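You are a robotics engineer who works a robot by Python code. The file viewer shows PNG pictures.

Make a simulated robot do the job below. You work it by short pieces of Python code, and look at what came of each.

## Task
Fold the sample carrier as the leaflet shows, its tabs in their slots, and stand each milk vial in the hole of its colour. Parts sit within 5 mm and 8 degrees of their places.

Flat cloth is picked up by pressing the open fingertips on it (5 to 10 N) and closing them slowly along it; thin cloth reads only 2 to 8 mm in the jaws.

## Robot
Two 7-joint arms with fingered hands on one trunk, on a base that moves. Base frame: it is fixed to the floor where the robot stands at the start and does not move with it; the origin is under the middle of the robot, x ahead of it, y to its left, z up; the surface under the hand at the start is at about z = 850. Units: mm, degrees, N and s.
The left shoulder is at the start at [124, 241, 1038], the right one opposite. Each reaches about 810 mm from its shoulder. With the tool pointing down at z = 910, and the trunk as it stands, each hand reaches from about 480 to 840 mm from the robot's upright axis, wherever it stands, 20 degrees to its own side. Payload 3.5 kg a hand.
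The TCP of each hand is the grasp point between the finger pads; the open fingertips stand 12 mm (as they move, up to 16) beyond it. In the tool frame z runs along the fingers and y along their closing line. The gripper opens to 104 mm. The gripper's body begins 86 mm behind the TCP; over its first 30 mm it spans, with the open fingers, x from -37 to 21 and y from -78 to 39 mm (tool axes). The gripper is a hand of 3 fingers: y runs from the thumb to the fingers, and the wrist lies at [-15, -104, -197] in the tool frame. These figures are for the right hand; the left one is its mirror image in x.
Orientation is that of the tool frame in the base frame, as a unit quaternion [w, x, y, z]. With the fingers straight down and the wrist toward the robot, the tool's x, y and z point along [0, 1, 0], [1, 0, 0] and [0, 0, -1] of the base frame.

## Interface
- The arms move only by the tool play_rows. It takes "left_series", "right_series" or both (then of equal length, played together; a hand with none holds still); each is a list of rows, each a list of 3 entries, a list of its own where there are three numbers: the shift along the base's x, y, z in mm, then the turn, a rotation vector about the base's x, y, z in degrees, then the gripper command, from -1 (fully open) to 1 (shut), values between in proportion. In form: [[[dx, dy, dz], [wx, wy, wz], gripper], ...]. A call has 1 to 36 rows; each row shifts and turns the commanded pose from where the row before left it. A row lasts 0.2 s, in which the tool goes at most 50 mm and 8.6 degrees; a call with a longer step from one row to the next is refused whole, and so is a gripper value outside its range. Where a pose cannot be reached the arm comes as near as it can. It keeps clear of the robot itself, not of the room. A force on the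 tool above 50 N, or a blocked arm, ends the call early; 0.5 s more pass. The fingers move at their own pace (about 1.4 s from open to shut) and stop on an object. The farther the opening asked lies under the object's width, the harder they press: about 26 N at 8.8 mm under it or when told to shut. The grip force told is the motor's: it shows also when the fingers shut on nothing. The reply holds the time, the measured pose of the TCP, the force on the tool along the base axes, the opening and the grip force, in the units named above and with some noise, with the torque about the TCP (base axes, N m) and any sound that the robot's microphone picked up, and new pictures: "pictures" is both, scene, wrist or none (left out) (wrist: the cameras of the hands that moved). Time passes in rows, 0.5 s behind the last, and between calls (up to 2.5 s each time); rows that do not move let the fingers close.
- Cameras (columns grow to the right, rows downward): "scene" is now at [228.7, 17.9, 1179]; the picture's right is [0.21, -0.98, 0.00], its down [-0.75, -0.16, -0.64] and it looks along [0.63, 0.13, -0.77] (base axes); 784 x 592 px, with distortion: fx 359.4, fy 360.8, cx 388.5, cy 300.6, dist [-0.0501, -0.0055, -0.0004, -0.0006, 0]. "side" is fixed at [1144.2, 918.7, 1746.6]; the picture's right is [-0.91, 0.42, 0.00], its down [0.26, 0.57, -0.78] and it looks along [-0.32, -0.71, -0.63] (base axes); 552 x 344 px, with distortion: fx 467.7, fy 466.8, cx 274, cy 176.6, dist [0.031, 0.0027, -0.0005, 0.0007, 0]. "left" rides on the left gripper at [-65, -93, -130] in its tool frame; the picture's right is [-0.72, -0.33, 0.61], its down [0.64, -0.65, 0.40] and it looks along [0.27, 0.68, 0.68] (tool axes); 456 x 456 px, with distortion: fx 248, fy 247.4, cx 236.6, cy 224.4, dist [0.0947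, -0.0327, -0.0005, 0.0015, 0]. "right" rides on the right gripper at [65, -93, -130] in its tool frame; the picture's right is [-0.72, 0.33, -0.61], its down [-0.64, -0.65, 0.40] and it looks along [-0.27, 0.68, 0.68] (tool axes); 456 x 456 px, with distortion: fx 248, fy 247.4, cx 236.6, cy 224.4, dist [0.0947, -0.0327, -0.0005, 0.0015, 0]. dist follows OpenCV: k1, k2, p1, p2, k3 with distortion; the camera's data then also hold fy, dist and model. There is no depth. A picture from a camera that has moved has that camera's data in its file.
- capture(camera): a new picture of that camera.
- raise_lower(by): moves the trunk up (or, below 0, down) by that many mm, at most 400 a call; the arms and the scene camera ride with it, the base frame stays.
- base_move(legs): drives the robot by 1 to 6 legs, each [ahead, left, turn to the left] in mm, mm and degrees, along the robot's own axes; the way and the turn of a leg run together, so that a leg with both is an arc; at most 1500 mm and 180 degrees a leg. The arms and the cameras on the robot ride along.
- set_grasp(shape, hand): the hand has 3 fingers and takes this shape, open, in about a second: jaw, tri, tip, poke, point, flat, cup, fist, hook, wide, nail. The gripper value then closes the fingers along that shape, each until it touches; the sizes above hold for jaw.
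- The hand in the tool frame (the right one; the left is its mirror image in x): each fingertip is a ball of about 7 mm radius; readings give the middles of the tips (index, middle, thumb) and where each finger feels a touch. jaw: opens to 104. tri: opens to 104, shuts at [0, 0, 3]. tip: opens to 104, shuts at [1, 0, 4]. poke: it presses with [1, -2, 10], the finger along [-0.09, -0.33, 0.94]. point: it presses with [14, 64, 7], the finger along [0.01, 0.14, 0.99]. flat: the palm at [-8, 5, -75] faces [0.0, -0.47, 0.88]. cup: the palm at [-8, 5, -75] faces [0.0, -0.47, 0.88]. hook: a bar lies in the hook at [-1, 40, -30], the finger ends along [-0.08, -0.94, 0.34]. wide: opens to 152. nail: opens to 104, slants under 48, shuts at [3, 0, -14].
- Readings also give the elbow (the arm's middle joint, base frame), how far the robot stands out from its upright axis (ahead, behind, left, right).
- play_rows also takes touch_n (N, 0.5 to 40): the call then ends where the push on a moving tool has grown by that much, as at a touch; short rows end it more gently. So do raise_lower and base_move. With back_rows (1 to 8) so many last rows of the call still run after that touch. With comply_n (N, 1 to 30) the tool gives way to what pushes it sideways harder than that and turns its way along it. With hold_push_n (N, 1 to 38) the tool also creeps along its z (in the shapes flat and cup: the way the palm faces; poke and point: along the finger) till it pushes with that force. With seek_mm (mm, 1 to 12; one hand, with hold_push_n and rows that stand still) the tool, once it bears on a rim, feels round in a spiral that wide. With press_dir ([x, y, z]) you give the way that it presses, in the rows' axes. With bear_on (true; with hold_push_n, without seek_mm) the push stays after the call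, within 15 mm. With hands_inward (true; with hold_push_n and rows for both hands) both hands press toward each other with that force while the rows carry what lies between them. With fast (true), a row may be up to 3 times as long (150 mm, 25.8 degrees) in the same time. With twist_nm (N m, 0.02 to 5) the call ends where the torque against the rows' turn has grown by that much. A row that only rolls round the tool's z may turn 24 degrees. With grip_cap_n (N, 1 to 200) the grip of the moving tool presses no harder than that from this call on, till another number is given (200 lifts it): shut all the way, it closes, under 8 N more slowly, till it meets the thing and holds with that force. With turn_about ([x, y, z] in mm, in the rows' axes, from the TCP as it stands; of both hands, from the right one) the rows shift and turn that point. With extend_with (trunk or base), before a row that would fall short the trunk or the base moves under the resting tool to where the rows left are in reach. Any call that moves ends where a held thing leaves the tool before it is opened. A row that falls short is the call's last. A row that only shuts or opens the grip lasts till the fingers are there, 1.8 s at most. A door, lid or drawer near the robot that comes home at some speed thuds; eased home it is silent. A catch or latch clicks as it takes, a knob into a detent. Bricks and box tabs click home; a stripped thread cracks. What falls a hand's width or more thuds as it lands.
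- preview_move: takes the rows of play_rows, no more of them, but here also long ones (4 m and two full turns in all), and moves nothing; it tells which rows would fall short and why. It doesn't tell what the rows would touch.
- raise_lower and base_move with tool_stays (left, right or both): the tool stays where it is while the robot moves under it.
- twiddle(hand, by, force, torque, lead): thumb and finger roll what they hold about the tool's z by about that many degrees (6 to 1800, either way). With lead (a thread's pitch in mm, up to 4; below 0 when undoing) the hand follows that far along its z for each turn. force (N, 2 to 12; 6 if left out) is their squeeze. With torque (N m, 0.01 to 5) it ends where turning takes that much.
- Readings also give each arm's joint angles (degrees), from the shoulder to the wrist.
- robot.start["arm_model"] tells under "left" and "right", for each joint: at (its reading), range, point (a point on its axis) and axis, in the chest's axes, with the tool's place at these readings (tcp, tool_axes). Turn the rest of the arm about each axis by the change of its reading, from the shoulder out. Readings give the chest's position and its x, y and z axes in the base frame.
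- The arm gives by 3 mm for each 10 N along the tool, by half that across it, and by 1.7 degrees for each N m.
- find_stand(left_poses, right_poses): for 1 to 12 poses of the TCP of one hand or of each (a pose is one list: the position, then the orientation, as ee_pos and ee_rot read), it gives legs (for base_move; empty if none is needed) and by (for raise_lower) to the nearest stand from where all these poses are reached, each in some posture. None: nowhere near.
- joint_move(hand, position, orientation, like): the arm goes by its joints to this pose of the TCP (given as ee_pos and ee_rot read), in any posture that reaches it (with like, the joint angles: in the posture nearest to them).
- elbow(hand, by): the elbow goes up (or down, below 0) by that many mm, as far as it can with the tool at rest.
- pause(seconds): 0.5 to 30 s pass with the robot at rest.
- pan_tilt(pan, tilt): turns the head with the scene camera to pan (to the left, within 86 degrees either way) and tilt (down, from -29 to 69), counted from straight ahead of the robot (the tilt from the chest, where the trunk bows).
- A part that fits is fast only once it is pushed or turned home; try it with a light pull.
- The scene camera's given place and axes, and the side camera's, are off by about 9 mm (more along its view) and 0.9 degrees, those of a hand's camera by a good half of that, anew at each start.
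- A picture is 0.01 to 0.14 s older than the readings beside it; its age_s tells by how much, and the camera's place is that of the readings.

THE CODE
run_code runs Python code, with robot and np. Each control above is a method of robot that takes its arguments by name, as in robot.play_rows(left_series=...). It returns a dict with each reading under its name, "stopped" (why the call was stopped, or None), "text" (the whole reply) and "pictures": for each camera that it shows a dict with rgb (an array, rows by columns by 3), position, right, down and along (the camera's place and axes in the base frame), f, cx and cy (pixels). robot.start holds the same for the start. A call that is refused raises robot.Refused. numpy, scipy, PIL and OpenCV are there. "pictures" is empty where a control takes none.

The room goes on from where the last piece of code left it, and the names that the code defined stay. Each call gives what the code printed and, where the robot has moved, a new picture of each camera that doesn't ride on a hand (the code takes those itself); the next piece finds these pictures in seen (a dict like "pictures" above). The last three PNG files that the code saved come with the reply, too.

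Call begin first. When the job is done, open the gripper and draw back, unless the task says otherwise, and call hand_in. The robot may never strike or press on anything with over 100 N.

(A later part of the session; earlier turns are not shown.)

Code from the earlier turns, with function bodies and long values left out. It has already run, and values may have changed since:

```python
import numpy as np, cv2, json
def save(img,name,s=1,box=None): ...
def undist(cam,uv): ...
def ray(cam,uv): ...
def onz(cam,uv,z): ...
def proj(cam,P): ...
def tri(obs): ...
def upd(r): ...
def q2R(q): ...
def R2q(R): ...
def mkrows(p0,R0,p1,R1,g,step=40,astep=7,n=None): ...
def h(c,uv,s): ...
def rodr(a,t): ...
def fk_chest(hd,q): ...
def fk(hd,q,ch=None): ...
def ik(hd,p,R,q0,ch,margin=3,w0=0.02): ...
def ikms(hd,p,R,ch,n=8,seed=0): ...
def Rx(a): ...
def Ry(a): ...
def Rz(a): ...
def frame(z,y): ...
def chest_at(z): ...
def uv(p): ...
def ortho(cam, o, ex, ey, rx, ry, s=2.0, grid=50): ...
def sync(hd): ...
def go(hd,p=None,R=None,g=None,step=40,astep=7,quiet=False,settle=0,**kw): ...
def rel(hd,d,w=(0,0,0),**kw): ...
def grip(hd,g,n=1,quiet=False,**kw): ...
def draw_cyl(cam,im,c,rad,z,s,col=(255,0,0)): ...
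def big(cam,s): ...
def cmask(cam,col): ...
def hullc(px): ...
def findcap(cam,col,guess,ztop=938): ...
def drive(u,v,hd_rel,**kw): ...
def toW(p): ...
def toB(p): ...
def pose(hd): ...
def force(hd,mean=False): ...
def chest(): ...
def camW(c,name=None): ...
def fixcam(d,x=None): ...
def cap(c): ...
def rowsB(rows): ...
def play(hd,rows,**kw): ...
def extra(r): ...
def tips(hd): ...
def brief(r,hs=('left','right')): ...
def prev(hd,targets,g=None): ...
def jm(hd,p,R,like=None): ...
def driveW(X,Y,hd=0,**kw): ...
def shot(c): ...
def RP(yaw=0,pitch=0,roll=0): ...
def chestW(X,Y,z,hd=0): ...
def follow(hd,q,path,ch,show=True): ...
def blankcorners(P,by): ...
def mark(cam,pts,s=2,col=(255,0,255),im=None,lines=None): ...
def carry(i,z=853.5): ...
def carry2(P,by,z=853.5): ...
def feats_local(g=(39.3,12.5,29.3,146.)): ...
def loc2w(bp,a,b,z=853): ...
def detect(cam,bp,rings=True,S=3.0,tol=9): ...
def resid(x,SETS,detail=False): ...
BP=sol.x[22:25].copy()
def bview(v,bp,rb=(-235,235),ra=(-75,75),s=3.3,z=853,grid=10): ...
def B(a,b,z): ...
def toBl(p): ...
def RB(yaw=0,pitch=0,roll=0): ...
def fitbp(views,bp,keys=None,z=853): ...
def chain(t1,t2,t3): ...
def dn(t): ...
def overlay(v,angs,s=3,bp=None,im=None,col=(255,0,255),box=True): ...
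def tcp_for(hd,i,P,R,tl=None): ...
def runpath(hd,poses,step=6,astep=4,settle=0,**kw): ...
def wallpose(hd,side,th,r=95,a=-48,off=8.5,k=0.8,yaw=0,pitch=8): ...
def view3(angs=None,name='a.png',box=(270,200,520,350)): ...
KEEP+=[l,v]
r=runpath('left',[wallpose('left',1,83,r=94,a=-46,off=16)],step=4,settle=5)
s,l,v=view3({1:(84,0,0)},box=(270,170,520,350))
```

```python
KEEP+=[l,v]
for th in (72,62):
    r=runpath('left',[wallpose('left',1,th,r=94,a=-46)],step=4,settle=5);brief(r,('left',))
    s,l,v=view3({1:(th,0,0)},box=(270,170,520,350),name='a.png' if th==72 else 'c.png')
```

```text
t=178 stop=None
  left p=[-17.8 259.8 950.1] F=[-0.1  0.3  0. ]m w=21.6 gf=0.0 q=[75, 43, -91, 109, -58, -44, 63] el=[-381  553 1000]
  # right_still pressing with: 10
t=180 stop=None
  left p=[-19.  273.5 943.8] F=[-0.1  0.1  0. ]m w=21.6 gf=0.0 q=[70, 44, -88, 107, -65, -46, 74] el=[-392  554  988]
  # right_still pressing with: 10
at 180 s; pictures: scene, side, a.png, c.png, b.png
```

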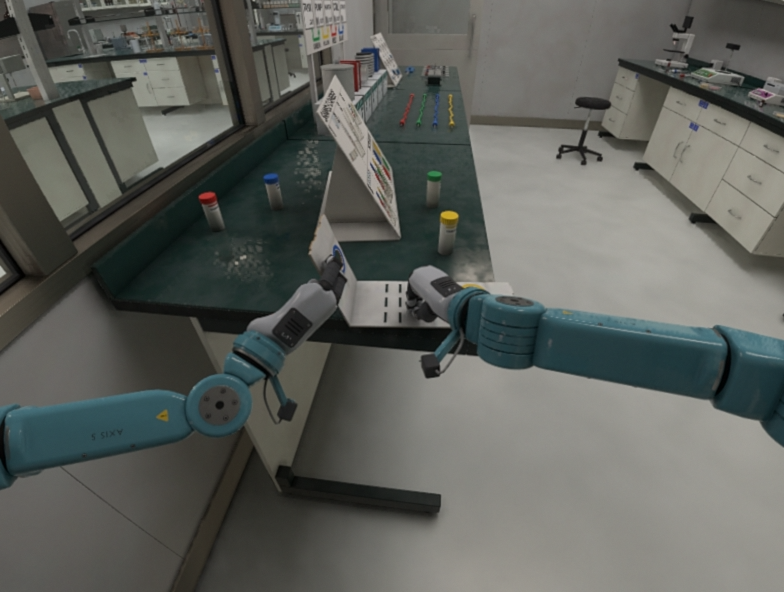

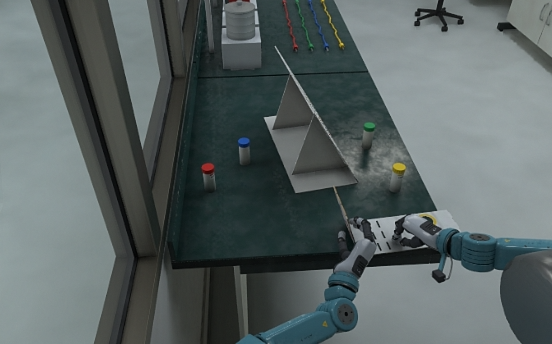

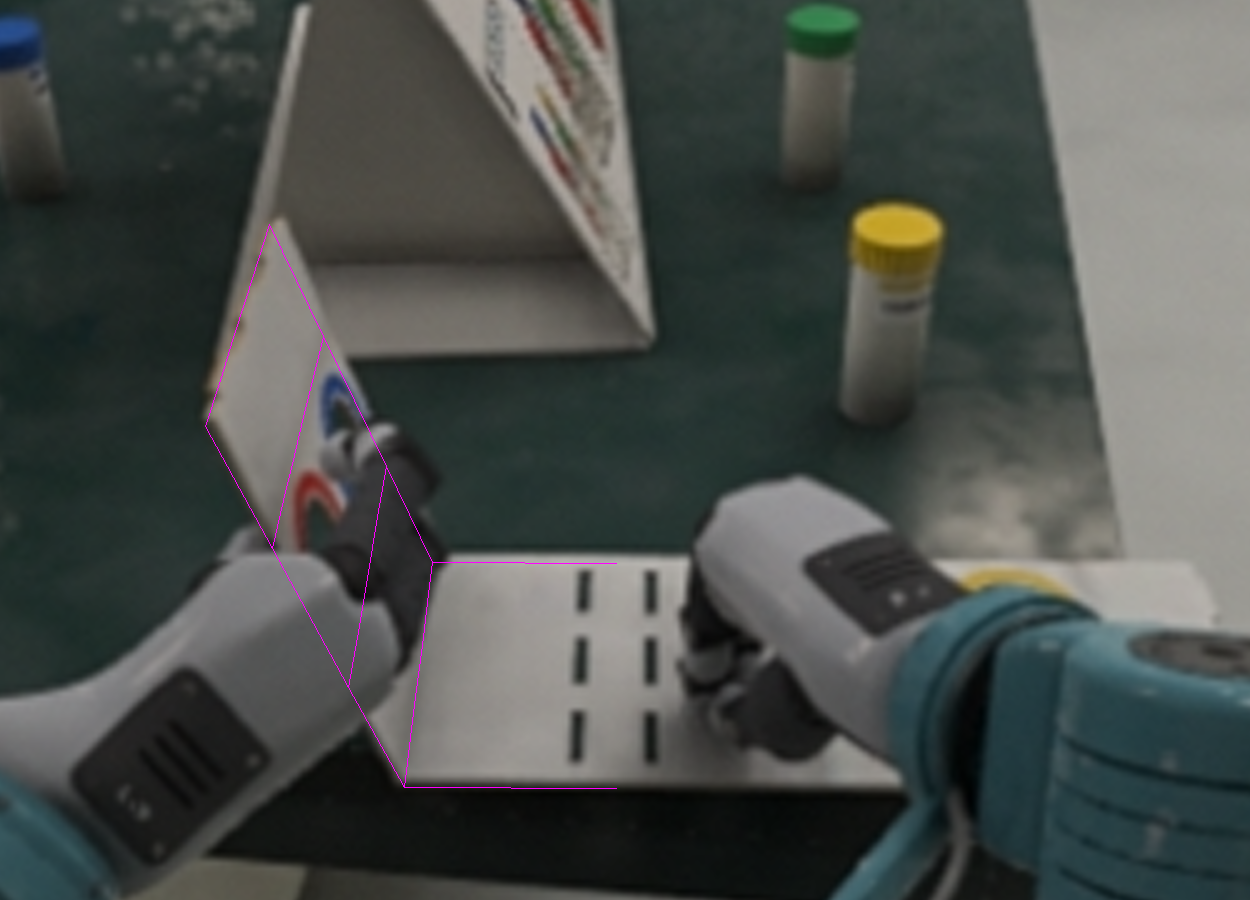

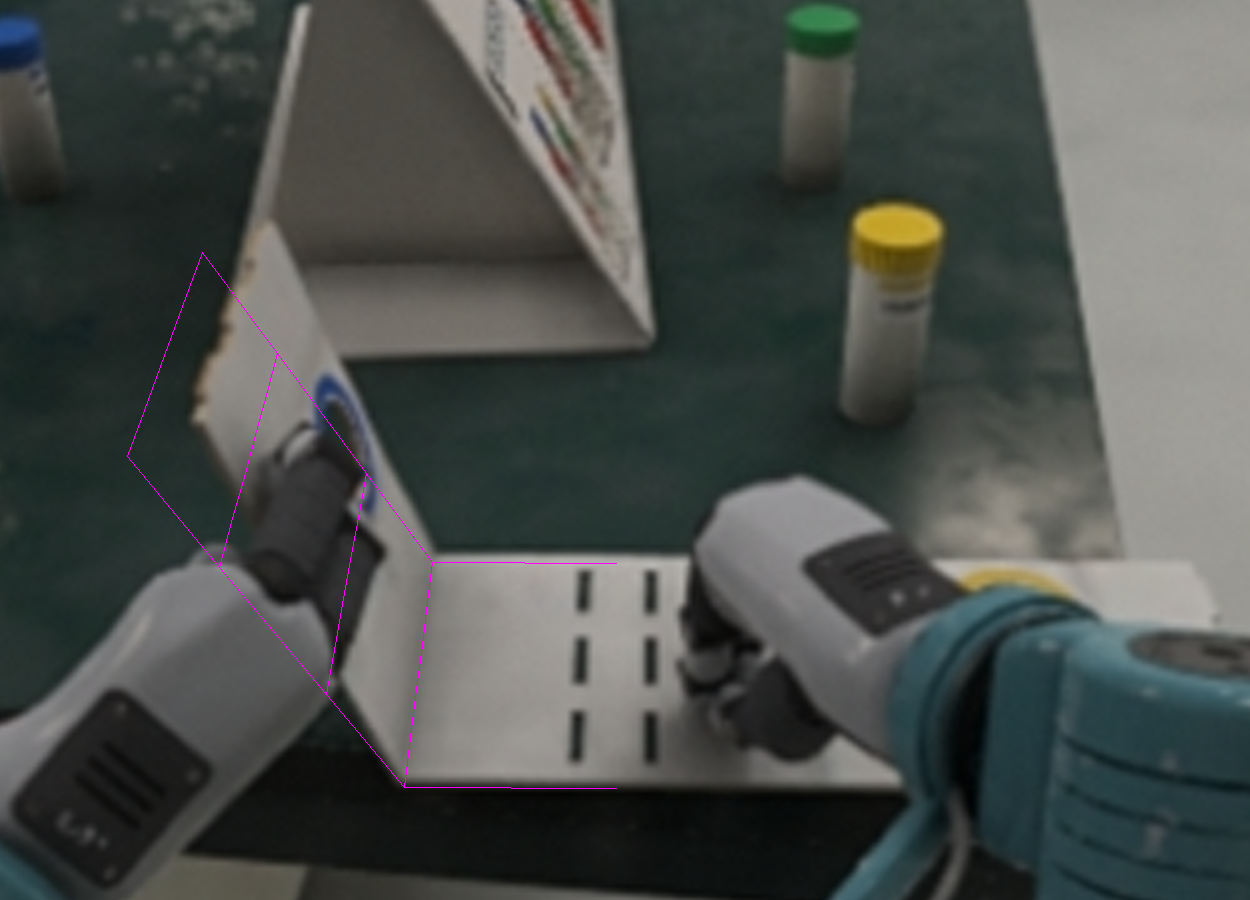

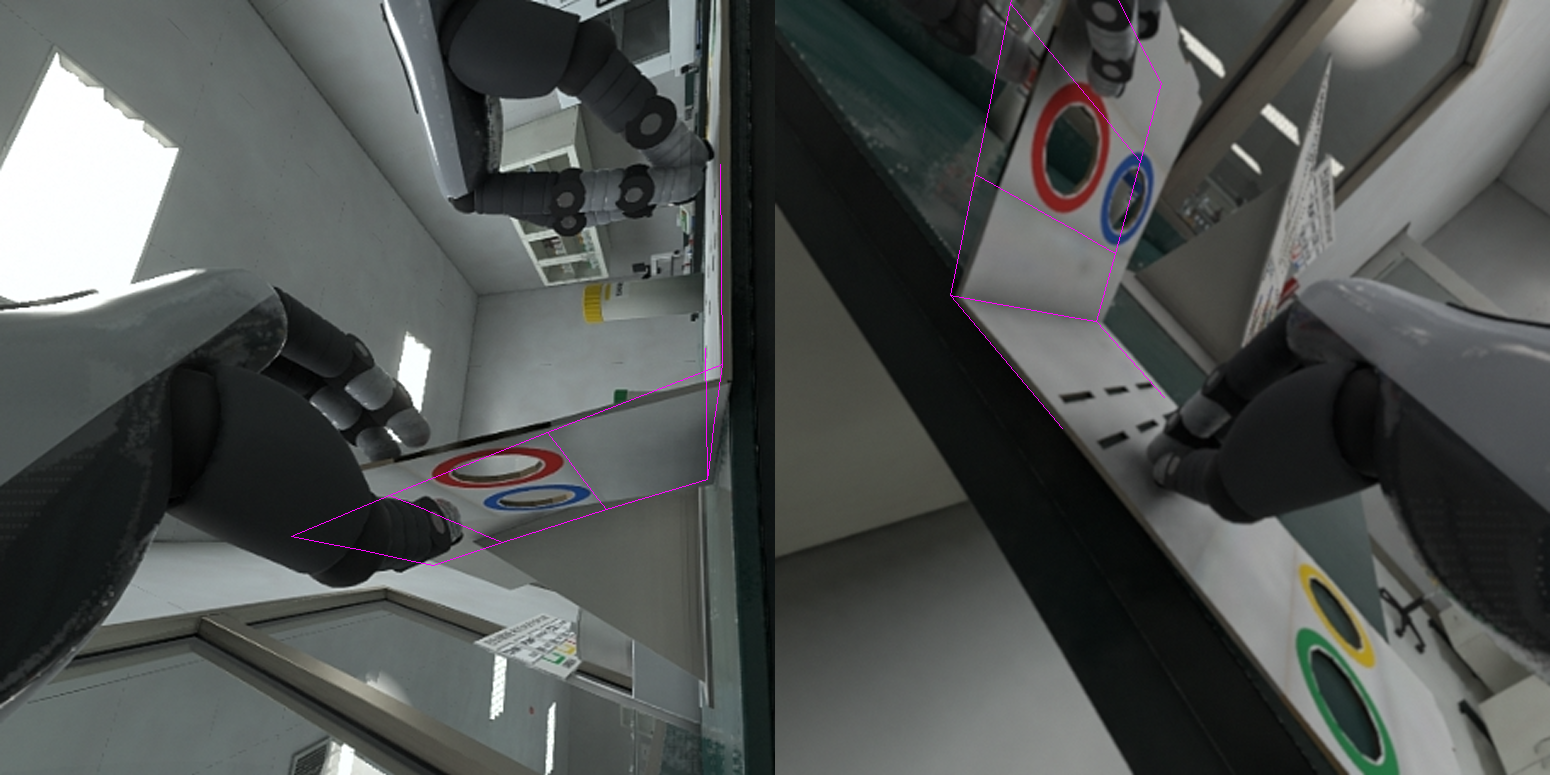

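```python
KEEP+=[l,v]
r=runpath('left',[wallpose('left',1,66,r=94,a=-46),wallpose('left',1,66,r=94,a=-110)],step=10);brief(r,('left',))
sync('right')
r=rel('right',[0,0,25],step=10)
r=go('right',B(-110,-110,930),RB(15,45),g=0.54)
T=[(B(-120,-190,900),RB(5,20)),wallpose('right',-1,0,r=133,a=-110,off=19)]
t=prev('right',T)
LH=RB(-22,60)
t=prev('left',[(B(-110,70,950),RB(-15,40)),(B(-45,38,900),LH),(B(-33,38,866),LH)])
```

```text
t=182 stop=None
  left p=[-81.3 260.7 946.6] F=[ 0.1 -0.1  0.2] w=21.6 gf=0.1 q=[69, 49, -92, 121, -62, -53, 62] el=[-412  572  990]
  # right_still pressing with: 10
t=183 stop=None
  right p=[ 15.1 137.5 885.3] F=[-0.6  0.1 -0.4] w=0.0 gf=15.3 q=[86, 32, -89, 100, 12, -46, 74] el=[-231 -237 1035]
t=184 stop=None
  right p=[-53.6  52.  924.2] F=[-0.2 -0.2 -0.1] w=22.8 gf=0.2 q=[73, 49, -85, 129, -16, -65, 88] el=[-289 -318 1007]
every row is in reach
every row is in reach
at 184 s; pictures: scene, side
```

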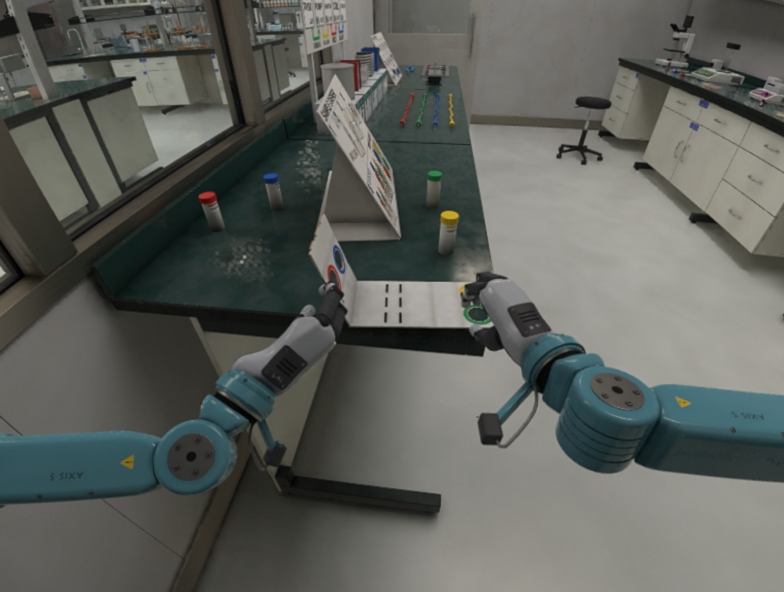

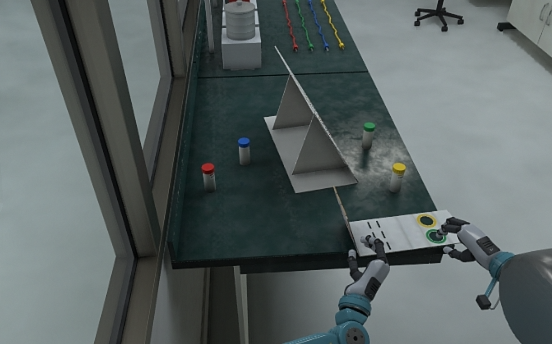

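```python
r=go('right',*T[0]);r=go('right',*T[1])
r=go('left',B(-120,60,945),RB(-15,40),g=1,grip_cap_n=15)
r=go('left',B(-75,35,915),LH,settle=2)
r=go('left',B(-33,36,874),LH,step=12,settle=1)
s=cap('scene');BP=fitbp([s],BP,keys='s')
r=go('left',B(-33,36,855),LH,step=1.5,touch_n=4)
r=grip('left',1,n=8,hold_push_n=10,press_dir=[0,0,-1],bear_on=True)
r=go('right',*wallpose('right',-1,0,r=133,a=-48,off=19),step=12,settle=2)
print([toBl(t) for t in tips('right')])
s,l,v=view3({1:(71,0,0),-1:(0,0,0)},box=(290,190,550,370))
```

```text
t=186 stop=None
  right p=[-53.3 -29.  894.8] F=[ 0.4 -0.5  0.6] w=22.7 gf=0.0 q=[54, 54, -87, 118, -67, -73, 114] el=[-340 -341  963]
t=186 stop=None
  right p=[-42.2 -40.8 847.1] F=[ 0.2 -0.2  0.4] w=22.7 gf=0.0 q=[49, 43, -89, 96, -84, -85, 127] el=[-342 -300  924]
t=189 stop=None
  left p=[-84.9 219.1 944.6] F=[-0.7 -0.5 -0.1] w=0.2 gf=14.8 q=[64, 38, -77, 128, -23, -70, 80] el=[-383  531  962]
t=190 stop=None
  left p=[-36.1 200.6 915.1] F=[-0.  -0.1 -0.2]m w=0.2 gf=14.8 q=[78, 33, -77, 113, 13, -60, 67] el=[-341  514 1008]
t=192 stop=None
  left p=[  5.7 207.2 873.3] F=[-0.5 -0.3 -0.2] w=0.2 gf=15.5 q=[75, 30, -77, 100, 10, -50, 66] el=[-335  496  994]
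n [6] bp [ 44.3 174.9   6. ] res 0.2
t=194 stop=stopped in row 10 (left hand): the force on the tool changed by as much as was asked; the commanded pose now lies on the row's line, as far along as the tool got
  left p=[  7.8 206.3 864. ] F=[-0.1  1.   1.1] w=0.2 gf=14.8 q=[74, 29, -77, 98, 8, -49, 66] el=[-340  493  986]
t=196 stop=None
  left p=[  6.6 207.  862.8] F=[-1.3  0.6  8.1]m w=0.2 gf=6.1 q=[73, 29, -77, 98, 7, -48, 66] el=[-338  495  985]
     touch [None, None, [10.7, 205.2, 858.8]]
  # left_still pressing with: 10
t=199 stop=None
  right p=[ 17.1 -33.7 846.1] F=[ 0.3  0.2 -0.4]m w=22.7 gf=0.2 q=[53, 37, -86, 83, -81, -79, 132] el=[-315 -271  920]
  # left_still pressing with: 10
[array([ -41.6, -198.7,  864.2]), array([ -41.2, -215.7,  864.5]), array([ -48.6, -204.7,  826.4])]
at 199 s; pictures: scene, side, a.png, b.png
```

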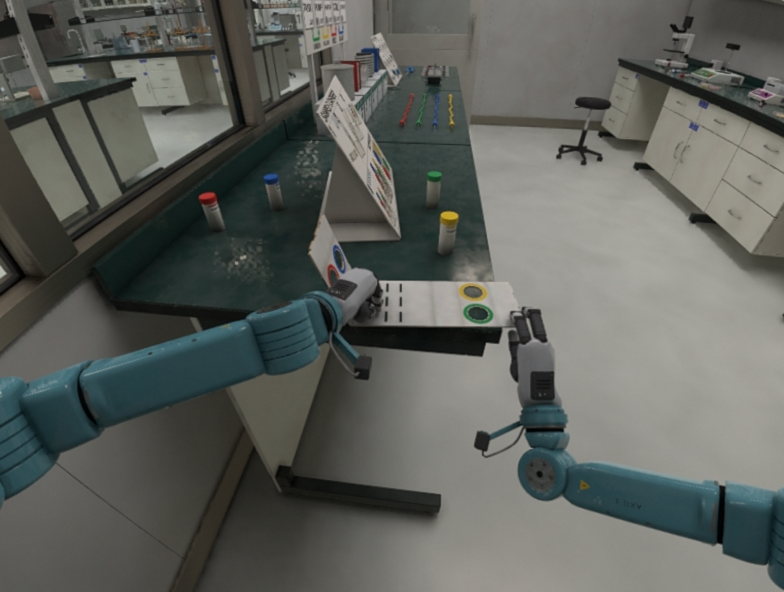

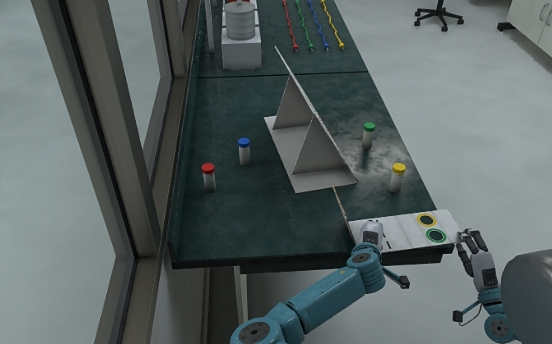

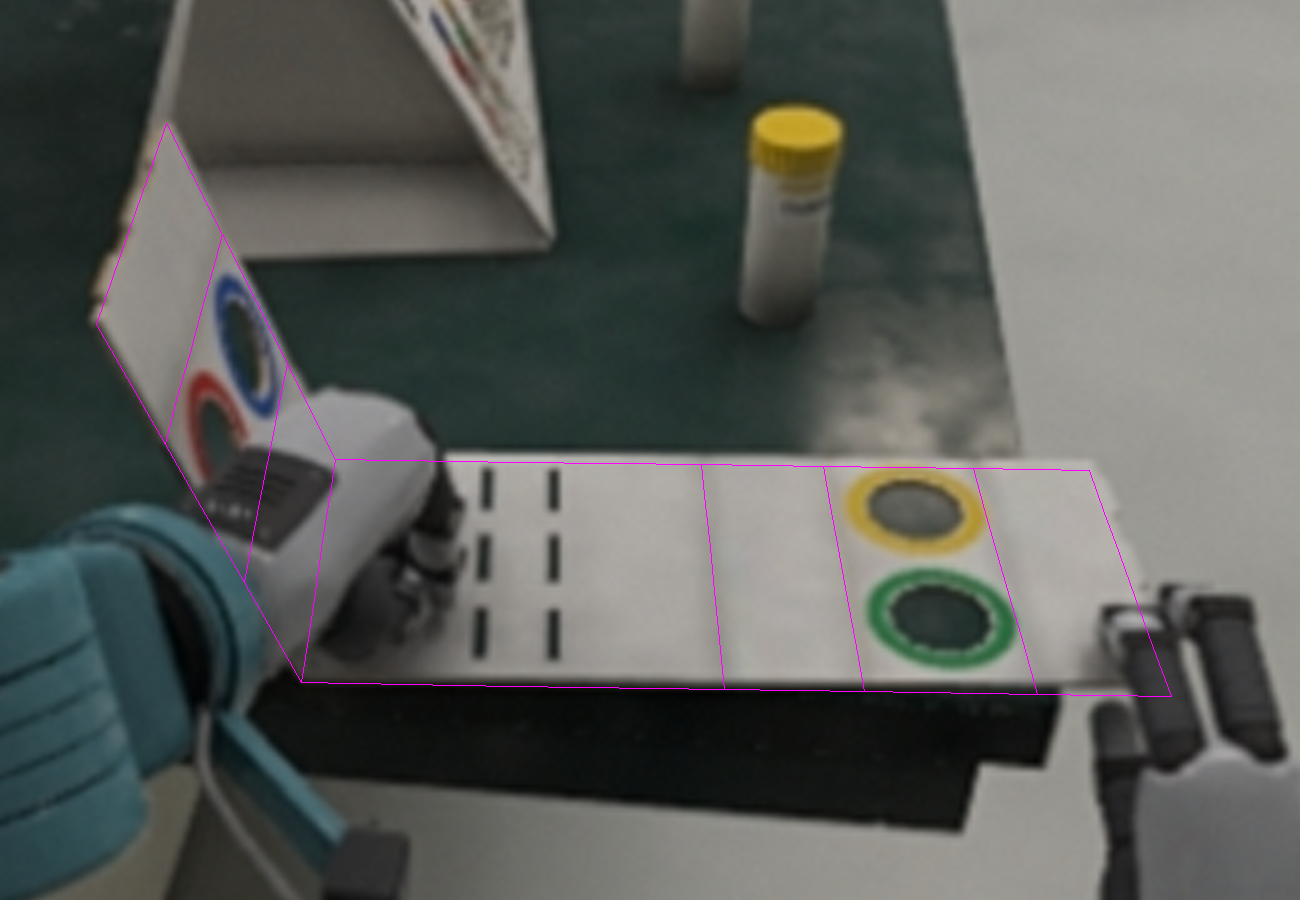

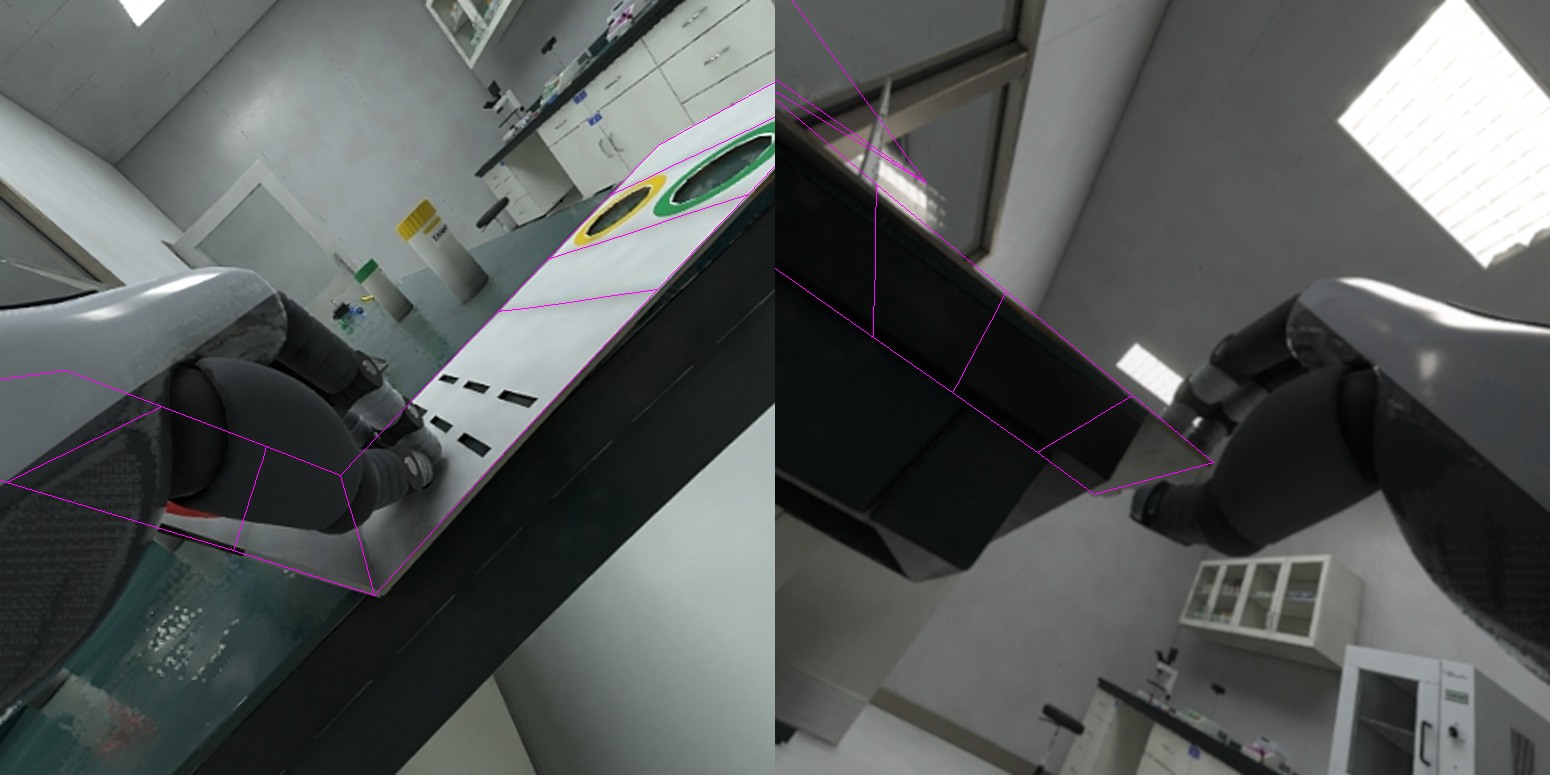

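```python
BP=fitbp([s,l],BP)
sync('right')
P=[wallpose('right',-1,th,r=133,a=-47) for th in(0,4,8,12,16,20)]+[wallpose('right',-1,th,r=rr,a=-46) for th,rr in((25,128),(30,121),(35,113),(40,105),(45,99))]
r=runpath('right',P,step=5,settle=3);brief(r)
s,l,v=view3({1:(71,0,0),-1:(45,0,0)},box=(290,190,550,370))
```

```text
n [8, 1] bp [ 46.7 173.9   5.8] res 2.1
t=205 stop=None
  left p=[  6.8 206.8 862.5] F=[ 0.  -0.4  9.9]m w=0.2 gf=5.0 q=[73, 29, -77, 98, 7, -48, 66] el=[-340  501  984]
     touch [None, None, [12.4, 204.5, 858.7]]
  right p=[ 13.8  37.9 932.3] F=[ 0.1 -1.7 -0.7]m w=24.9 gf=0.0 q=[68, 44, -90, 104, -72, -57, 90] el=[-289 -296  980]
     touch [None, None, [14.8, 30.4, 920.7]]
  # left_still pressing with: 10
at 205 s; pictures: scene, side, a.png, b.png
```

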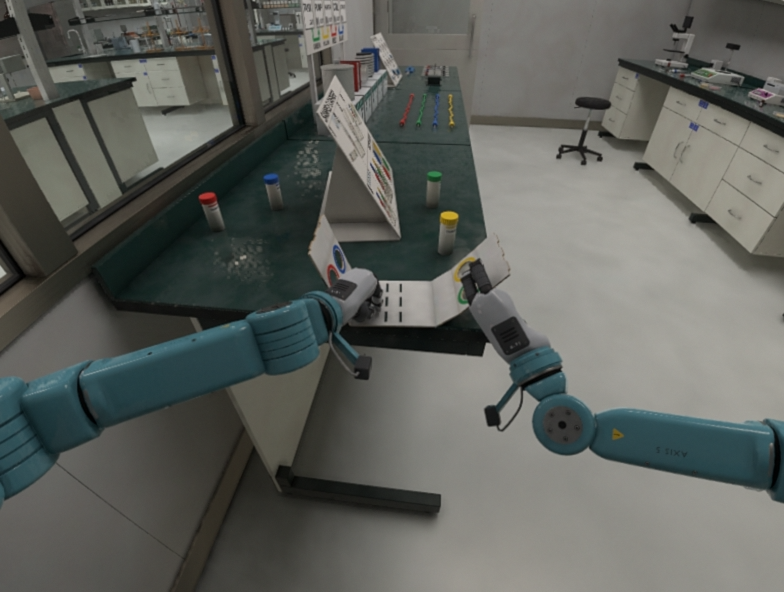

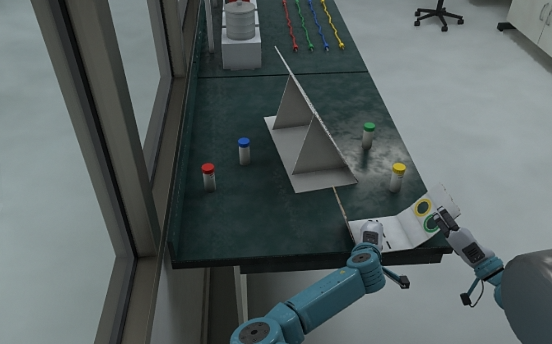

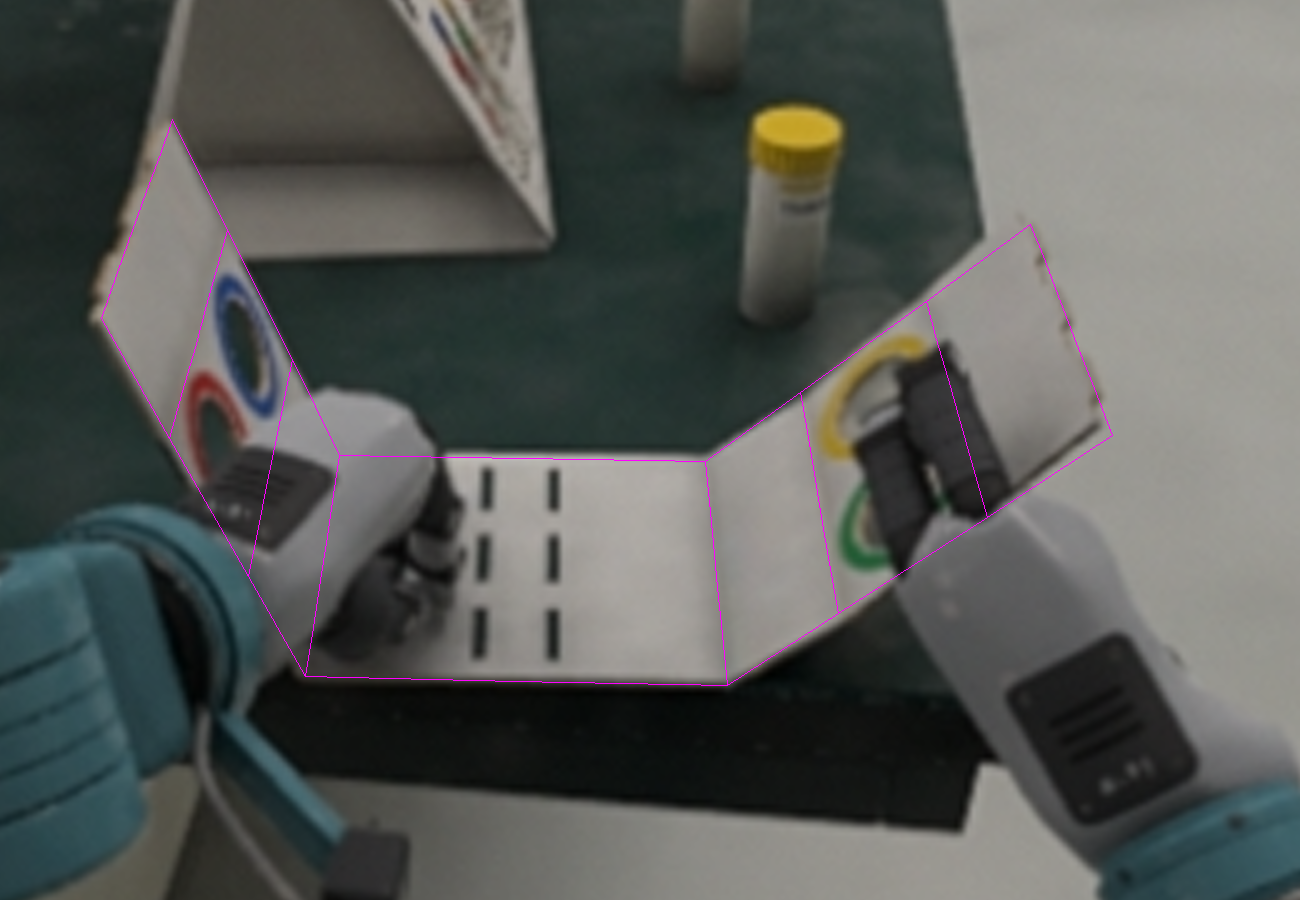

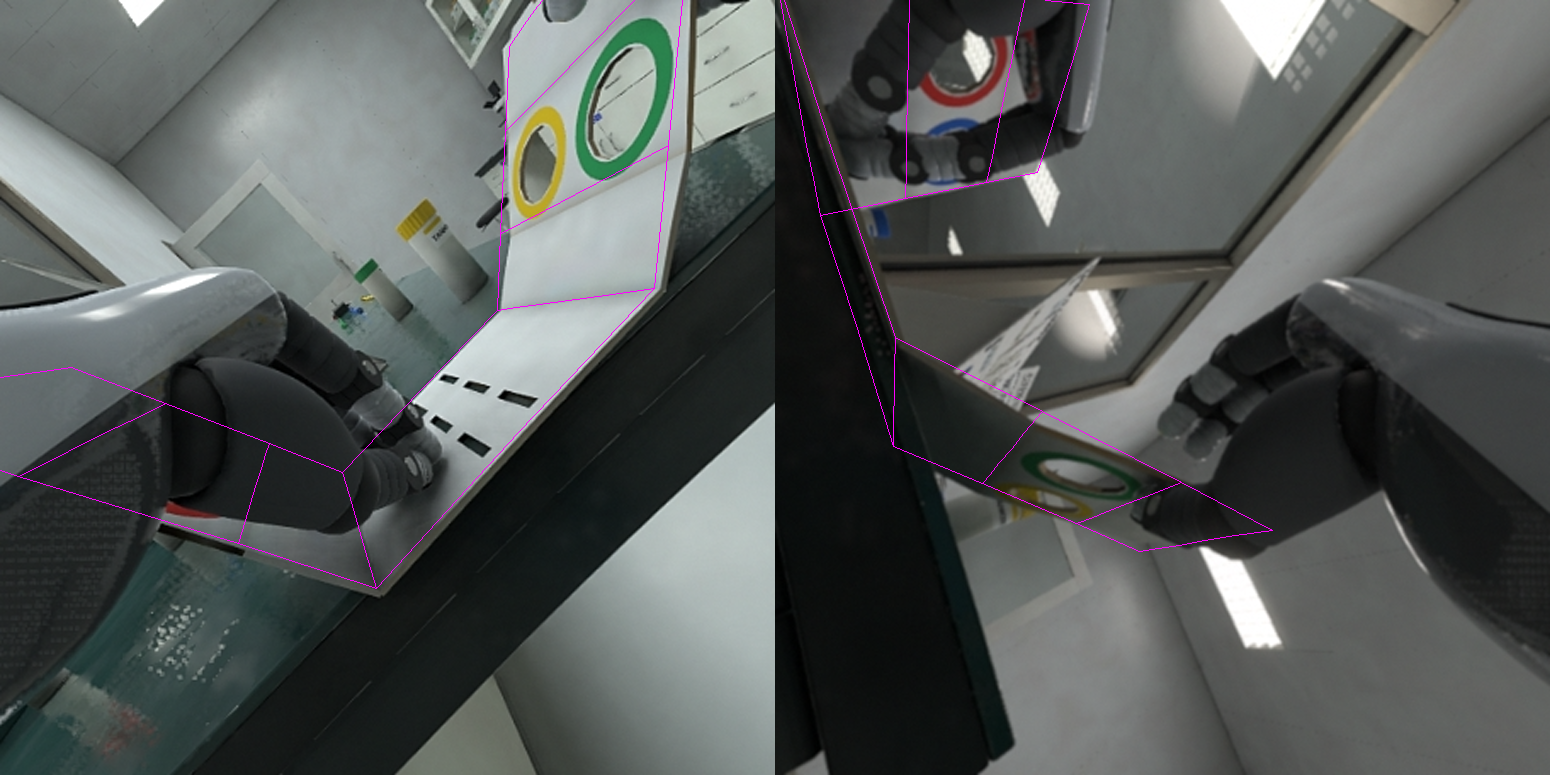

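```python
BP=np.array([44,174.8,6.3])
r=runpath('right',[wallpose('right',-1,th,r=94,a=-46) for th in range(50,101,5)],step=5,settle=3);brief(r)
s,l,v=view3({1:(71,0,0),-1:(100,0,0)},box=(290,170,550,350),name='c.png')
t=prev('right',[wallpose('right',-1,th,r=94,a=-46) for th in (105,110,113)])
```

```text
t=211 stop=None
  left p=[  6.7 206.8 862.5] F=[-0.2 -0.1 10. ]m w=0.2 gf=5.3 q=[73, 29, -77, 98, 7, -49, 66] el=[-340  501  984]
     touch [None, None, [11.3, 204.5, 859.1]]
  right p=[  1.  129.6 950.1] F=[ 0.3 -0.8  0. ]m w=23.6 gf=0.1 q=[91, 37, -104, 110, -31, -44, 35] el=[-234 -259 1058]
     touch [None, None, [4.7, 118.2, 944.3]]
  # left_still pressing with: 10
every row is in reach
at 211 s; pictures: scene, side, c.png, b.png
```

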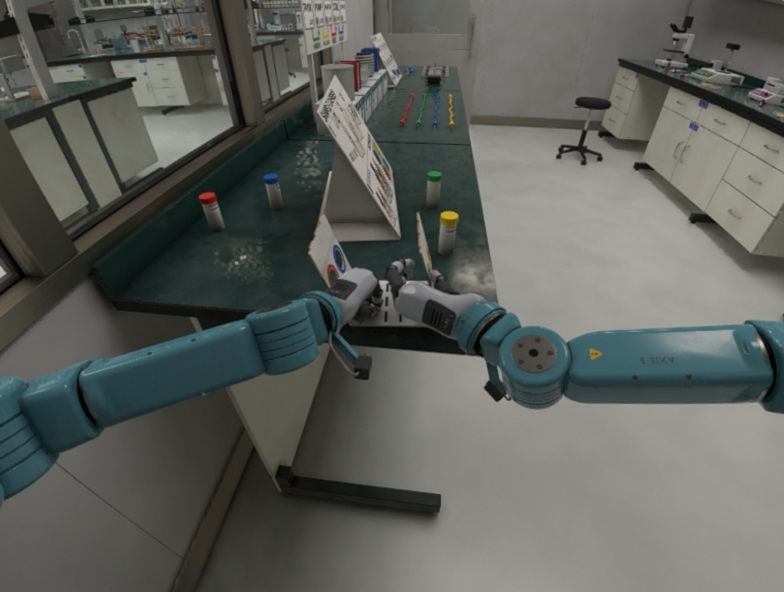

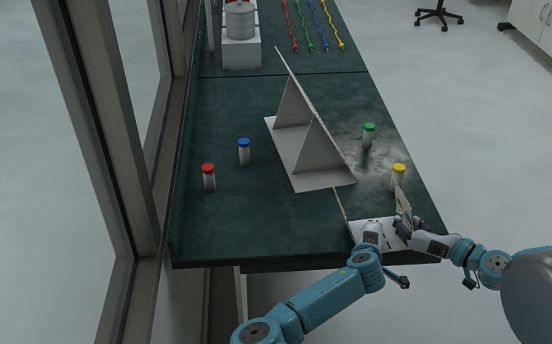

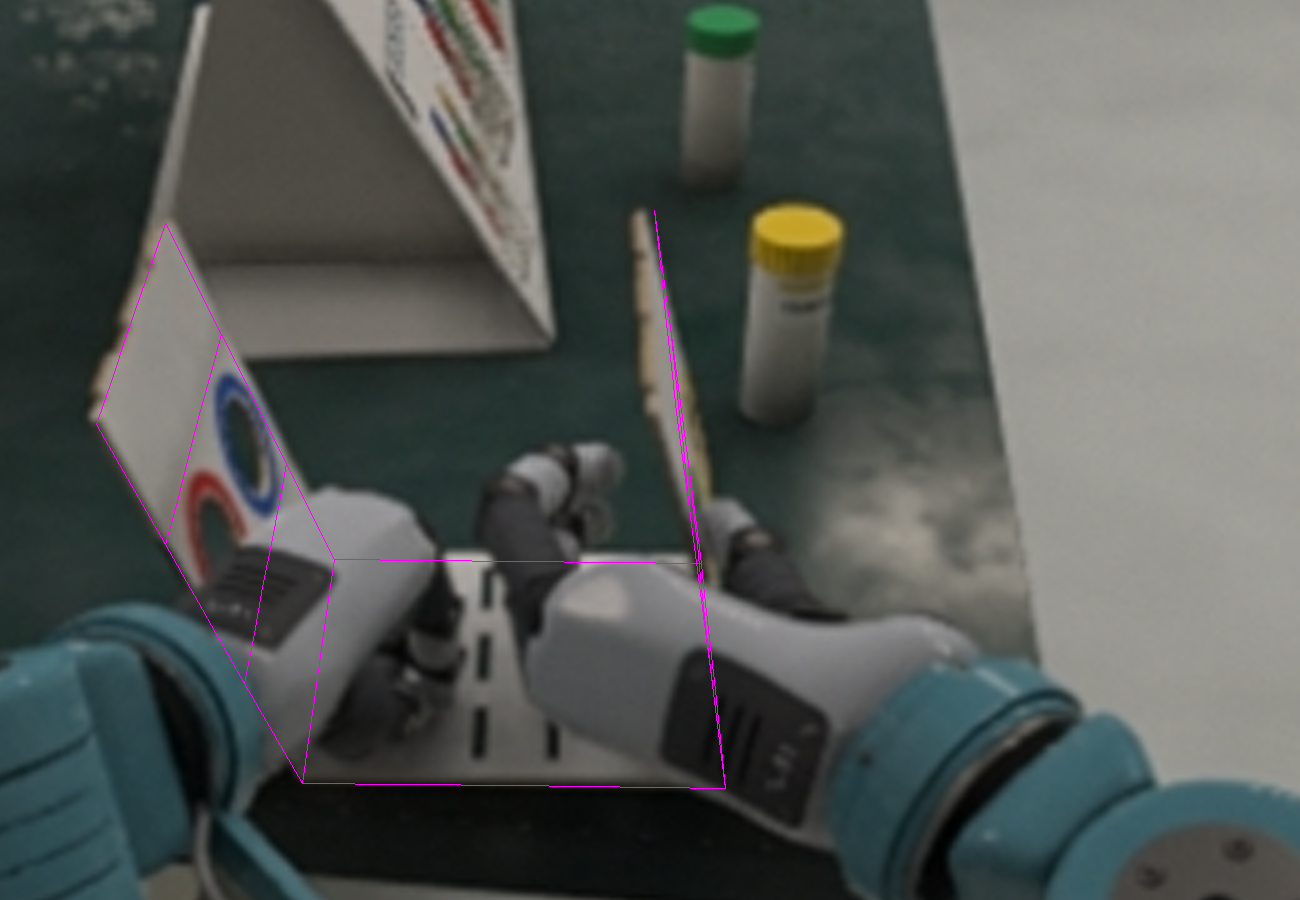

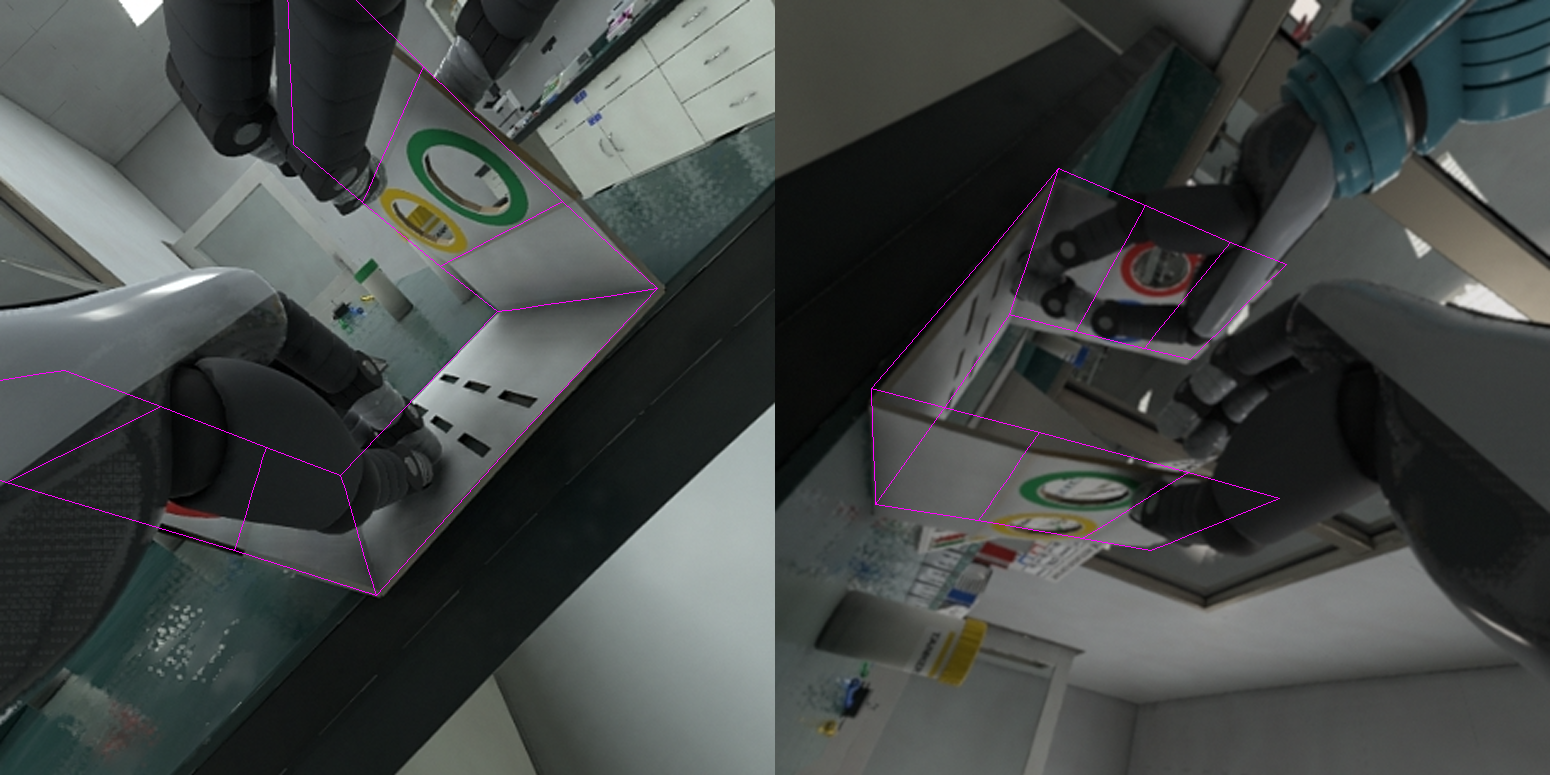

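```python
KEEP+=[l,v]
r=runpath('right',[wallpose('right',-1,th,r=94,a=-46) for th in (105,108,111)],step=4,settle=5);brief(r)
r=runpath('right',[wallpose('right',-1,th,r=94,a=-46) for th in range(105,64,-5)],step=5,settle=3);brief(r,('right',))
r=runpath('right',[wallpose('right',-1,66,r=94,a=-100)],step=10,settle=2);brief(r,('right',))
s,l,v=view3({1:(71,0,0),-1:(72,0,0)},box=(290,170,550,350))
```

```text
t=213 stop=None
  left p=[  6.7 206.8 862.5] F=[-0.  -0.2 10.1]m w=0.2 gf=5.5 q=[73, 29, -77, 98, 7, -49, 66] el=[-340  501  984]
     touch [None, None, [11.4, 204.5, 859.3]]
  right p=[ -2.5 146.1 944.3] F=[-0.1 -0.6  0.2]m w=24.3 gf=0.0 q=[96, 33, -108, 110, -23, -44, 26] el=[-224 -239 1076]
     touch [None, None, [1.7, 133.8, 940.6]]
  # left_still pressing with: 10
t=218 stop=None
  right p=[  8.1  70.1 946.1] F=[-0.4 -0.2 -0. ]m w=24.4 gf=0.1 q=[74, 44, -92, 108, -61, -48, 70] el=[-277 -297  998]
  # left_still pressing with: 10
t=220 stop=None
  right p=[-46.3  63.9 946.1] F=[ 0.1 -0.2  0.1]m w=24.4 gf=0.0 q=[71, 48, -94, 120, -60, -54, 62] el=[-293 -312  997]
  # left_still pressing with: 10
at 220 s; pictures: scene, side, a.png, b.png
```

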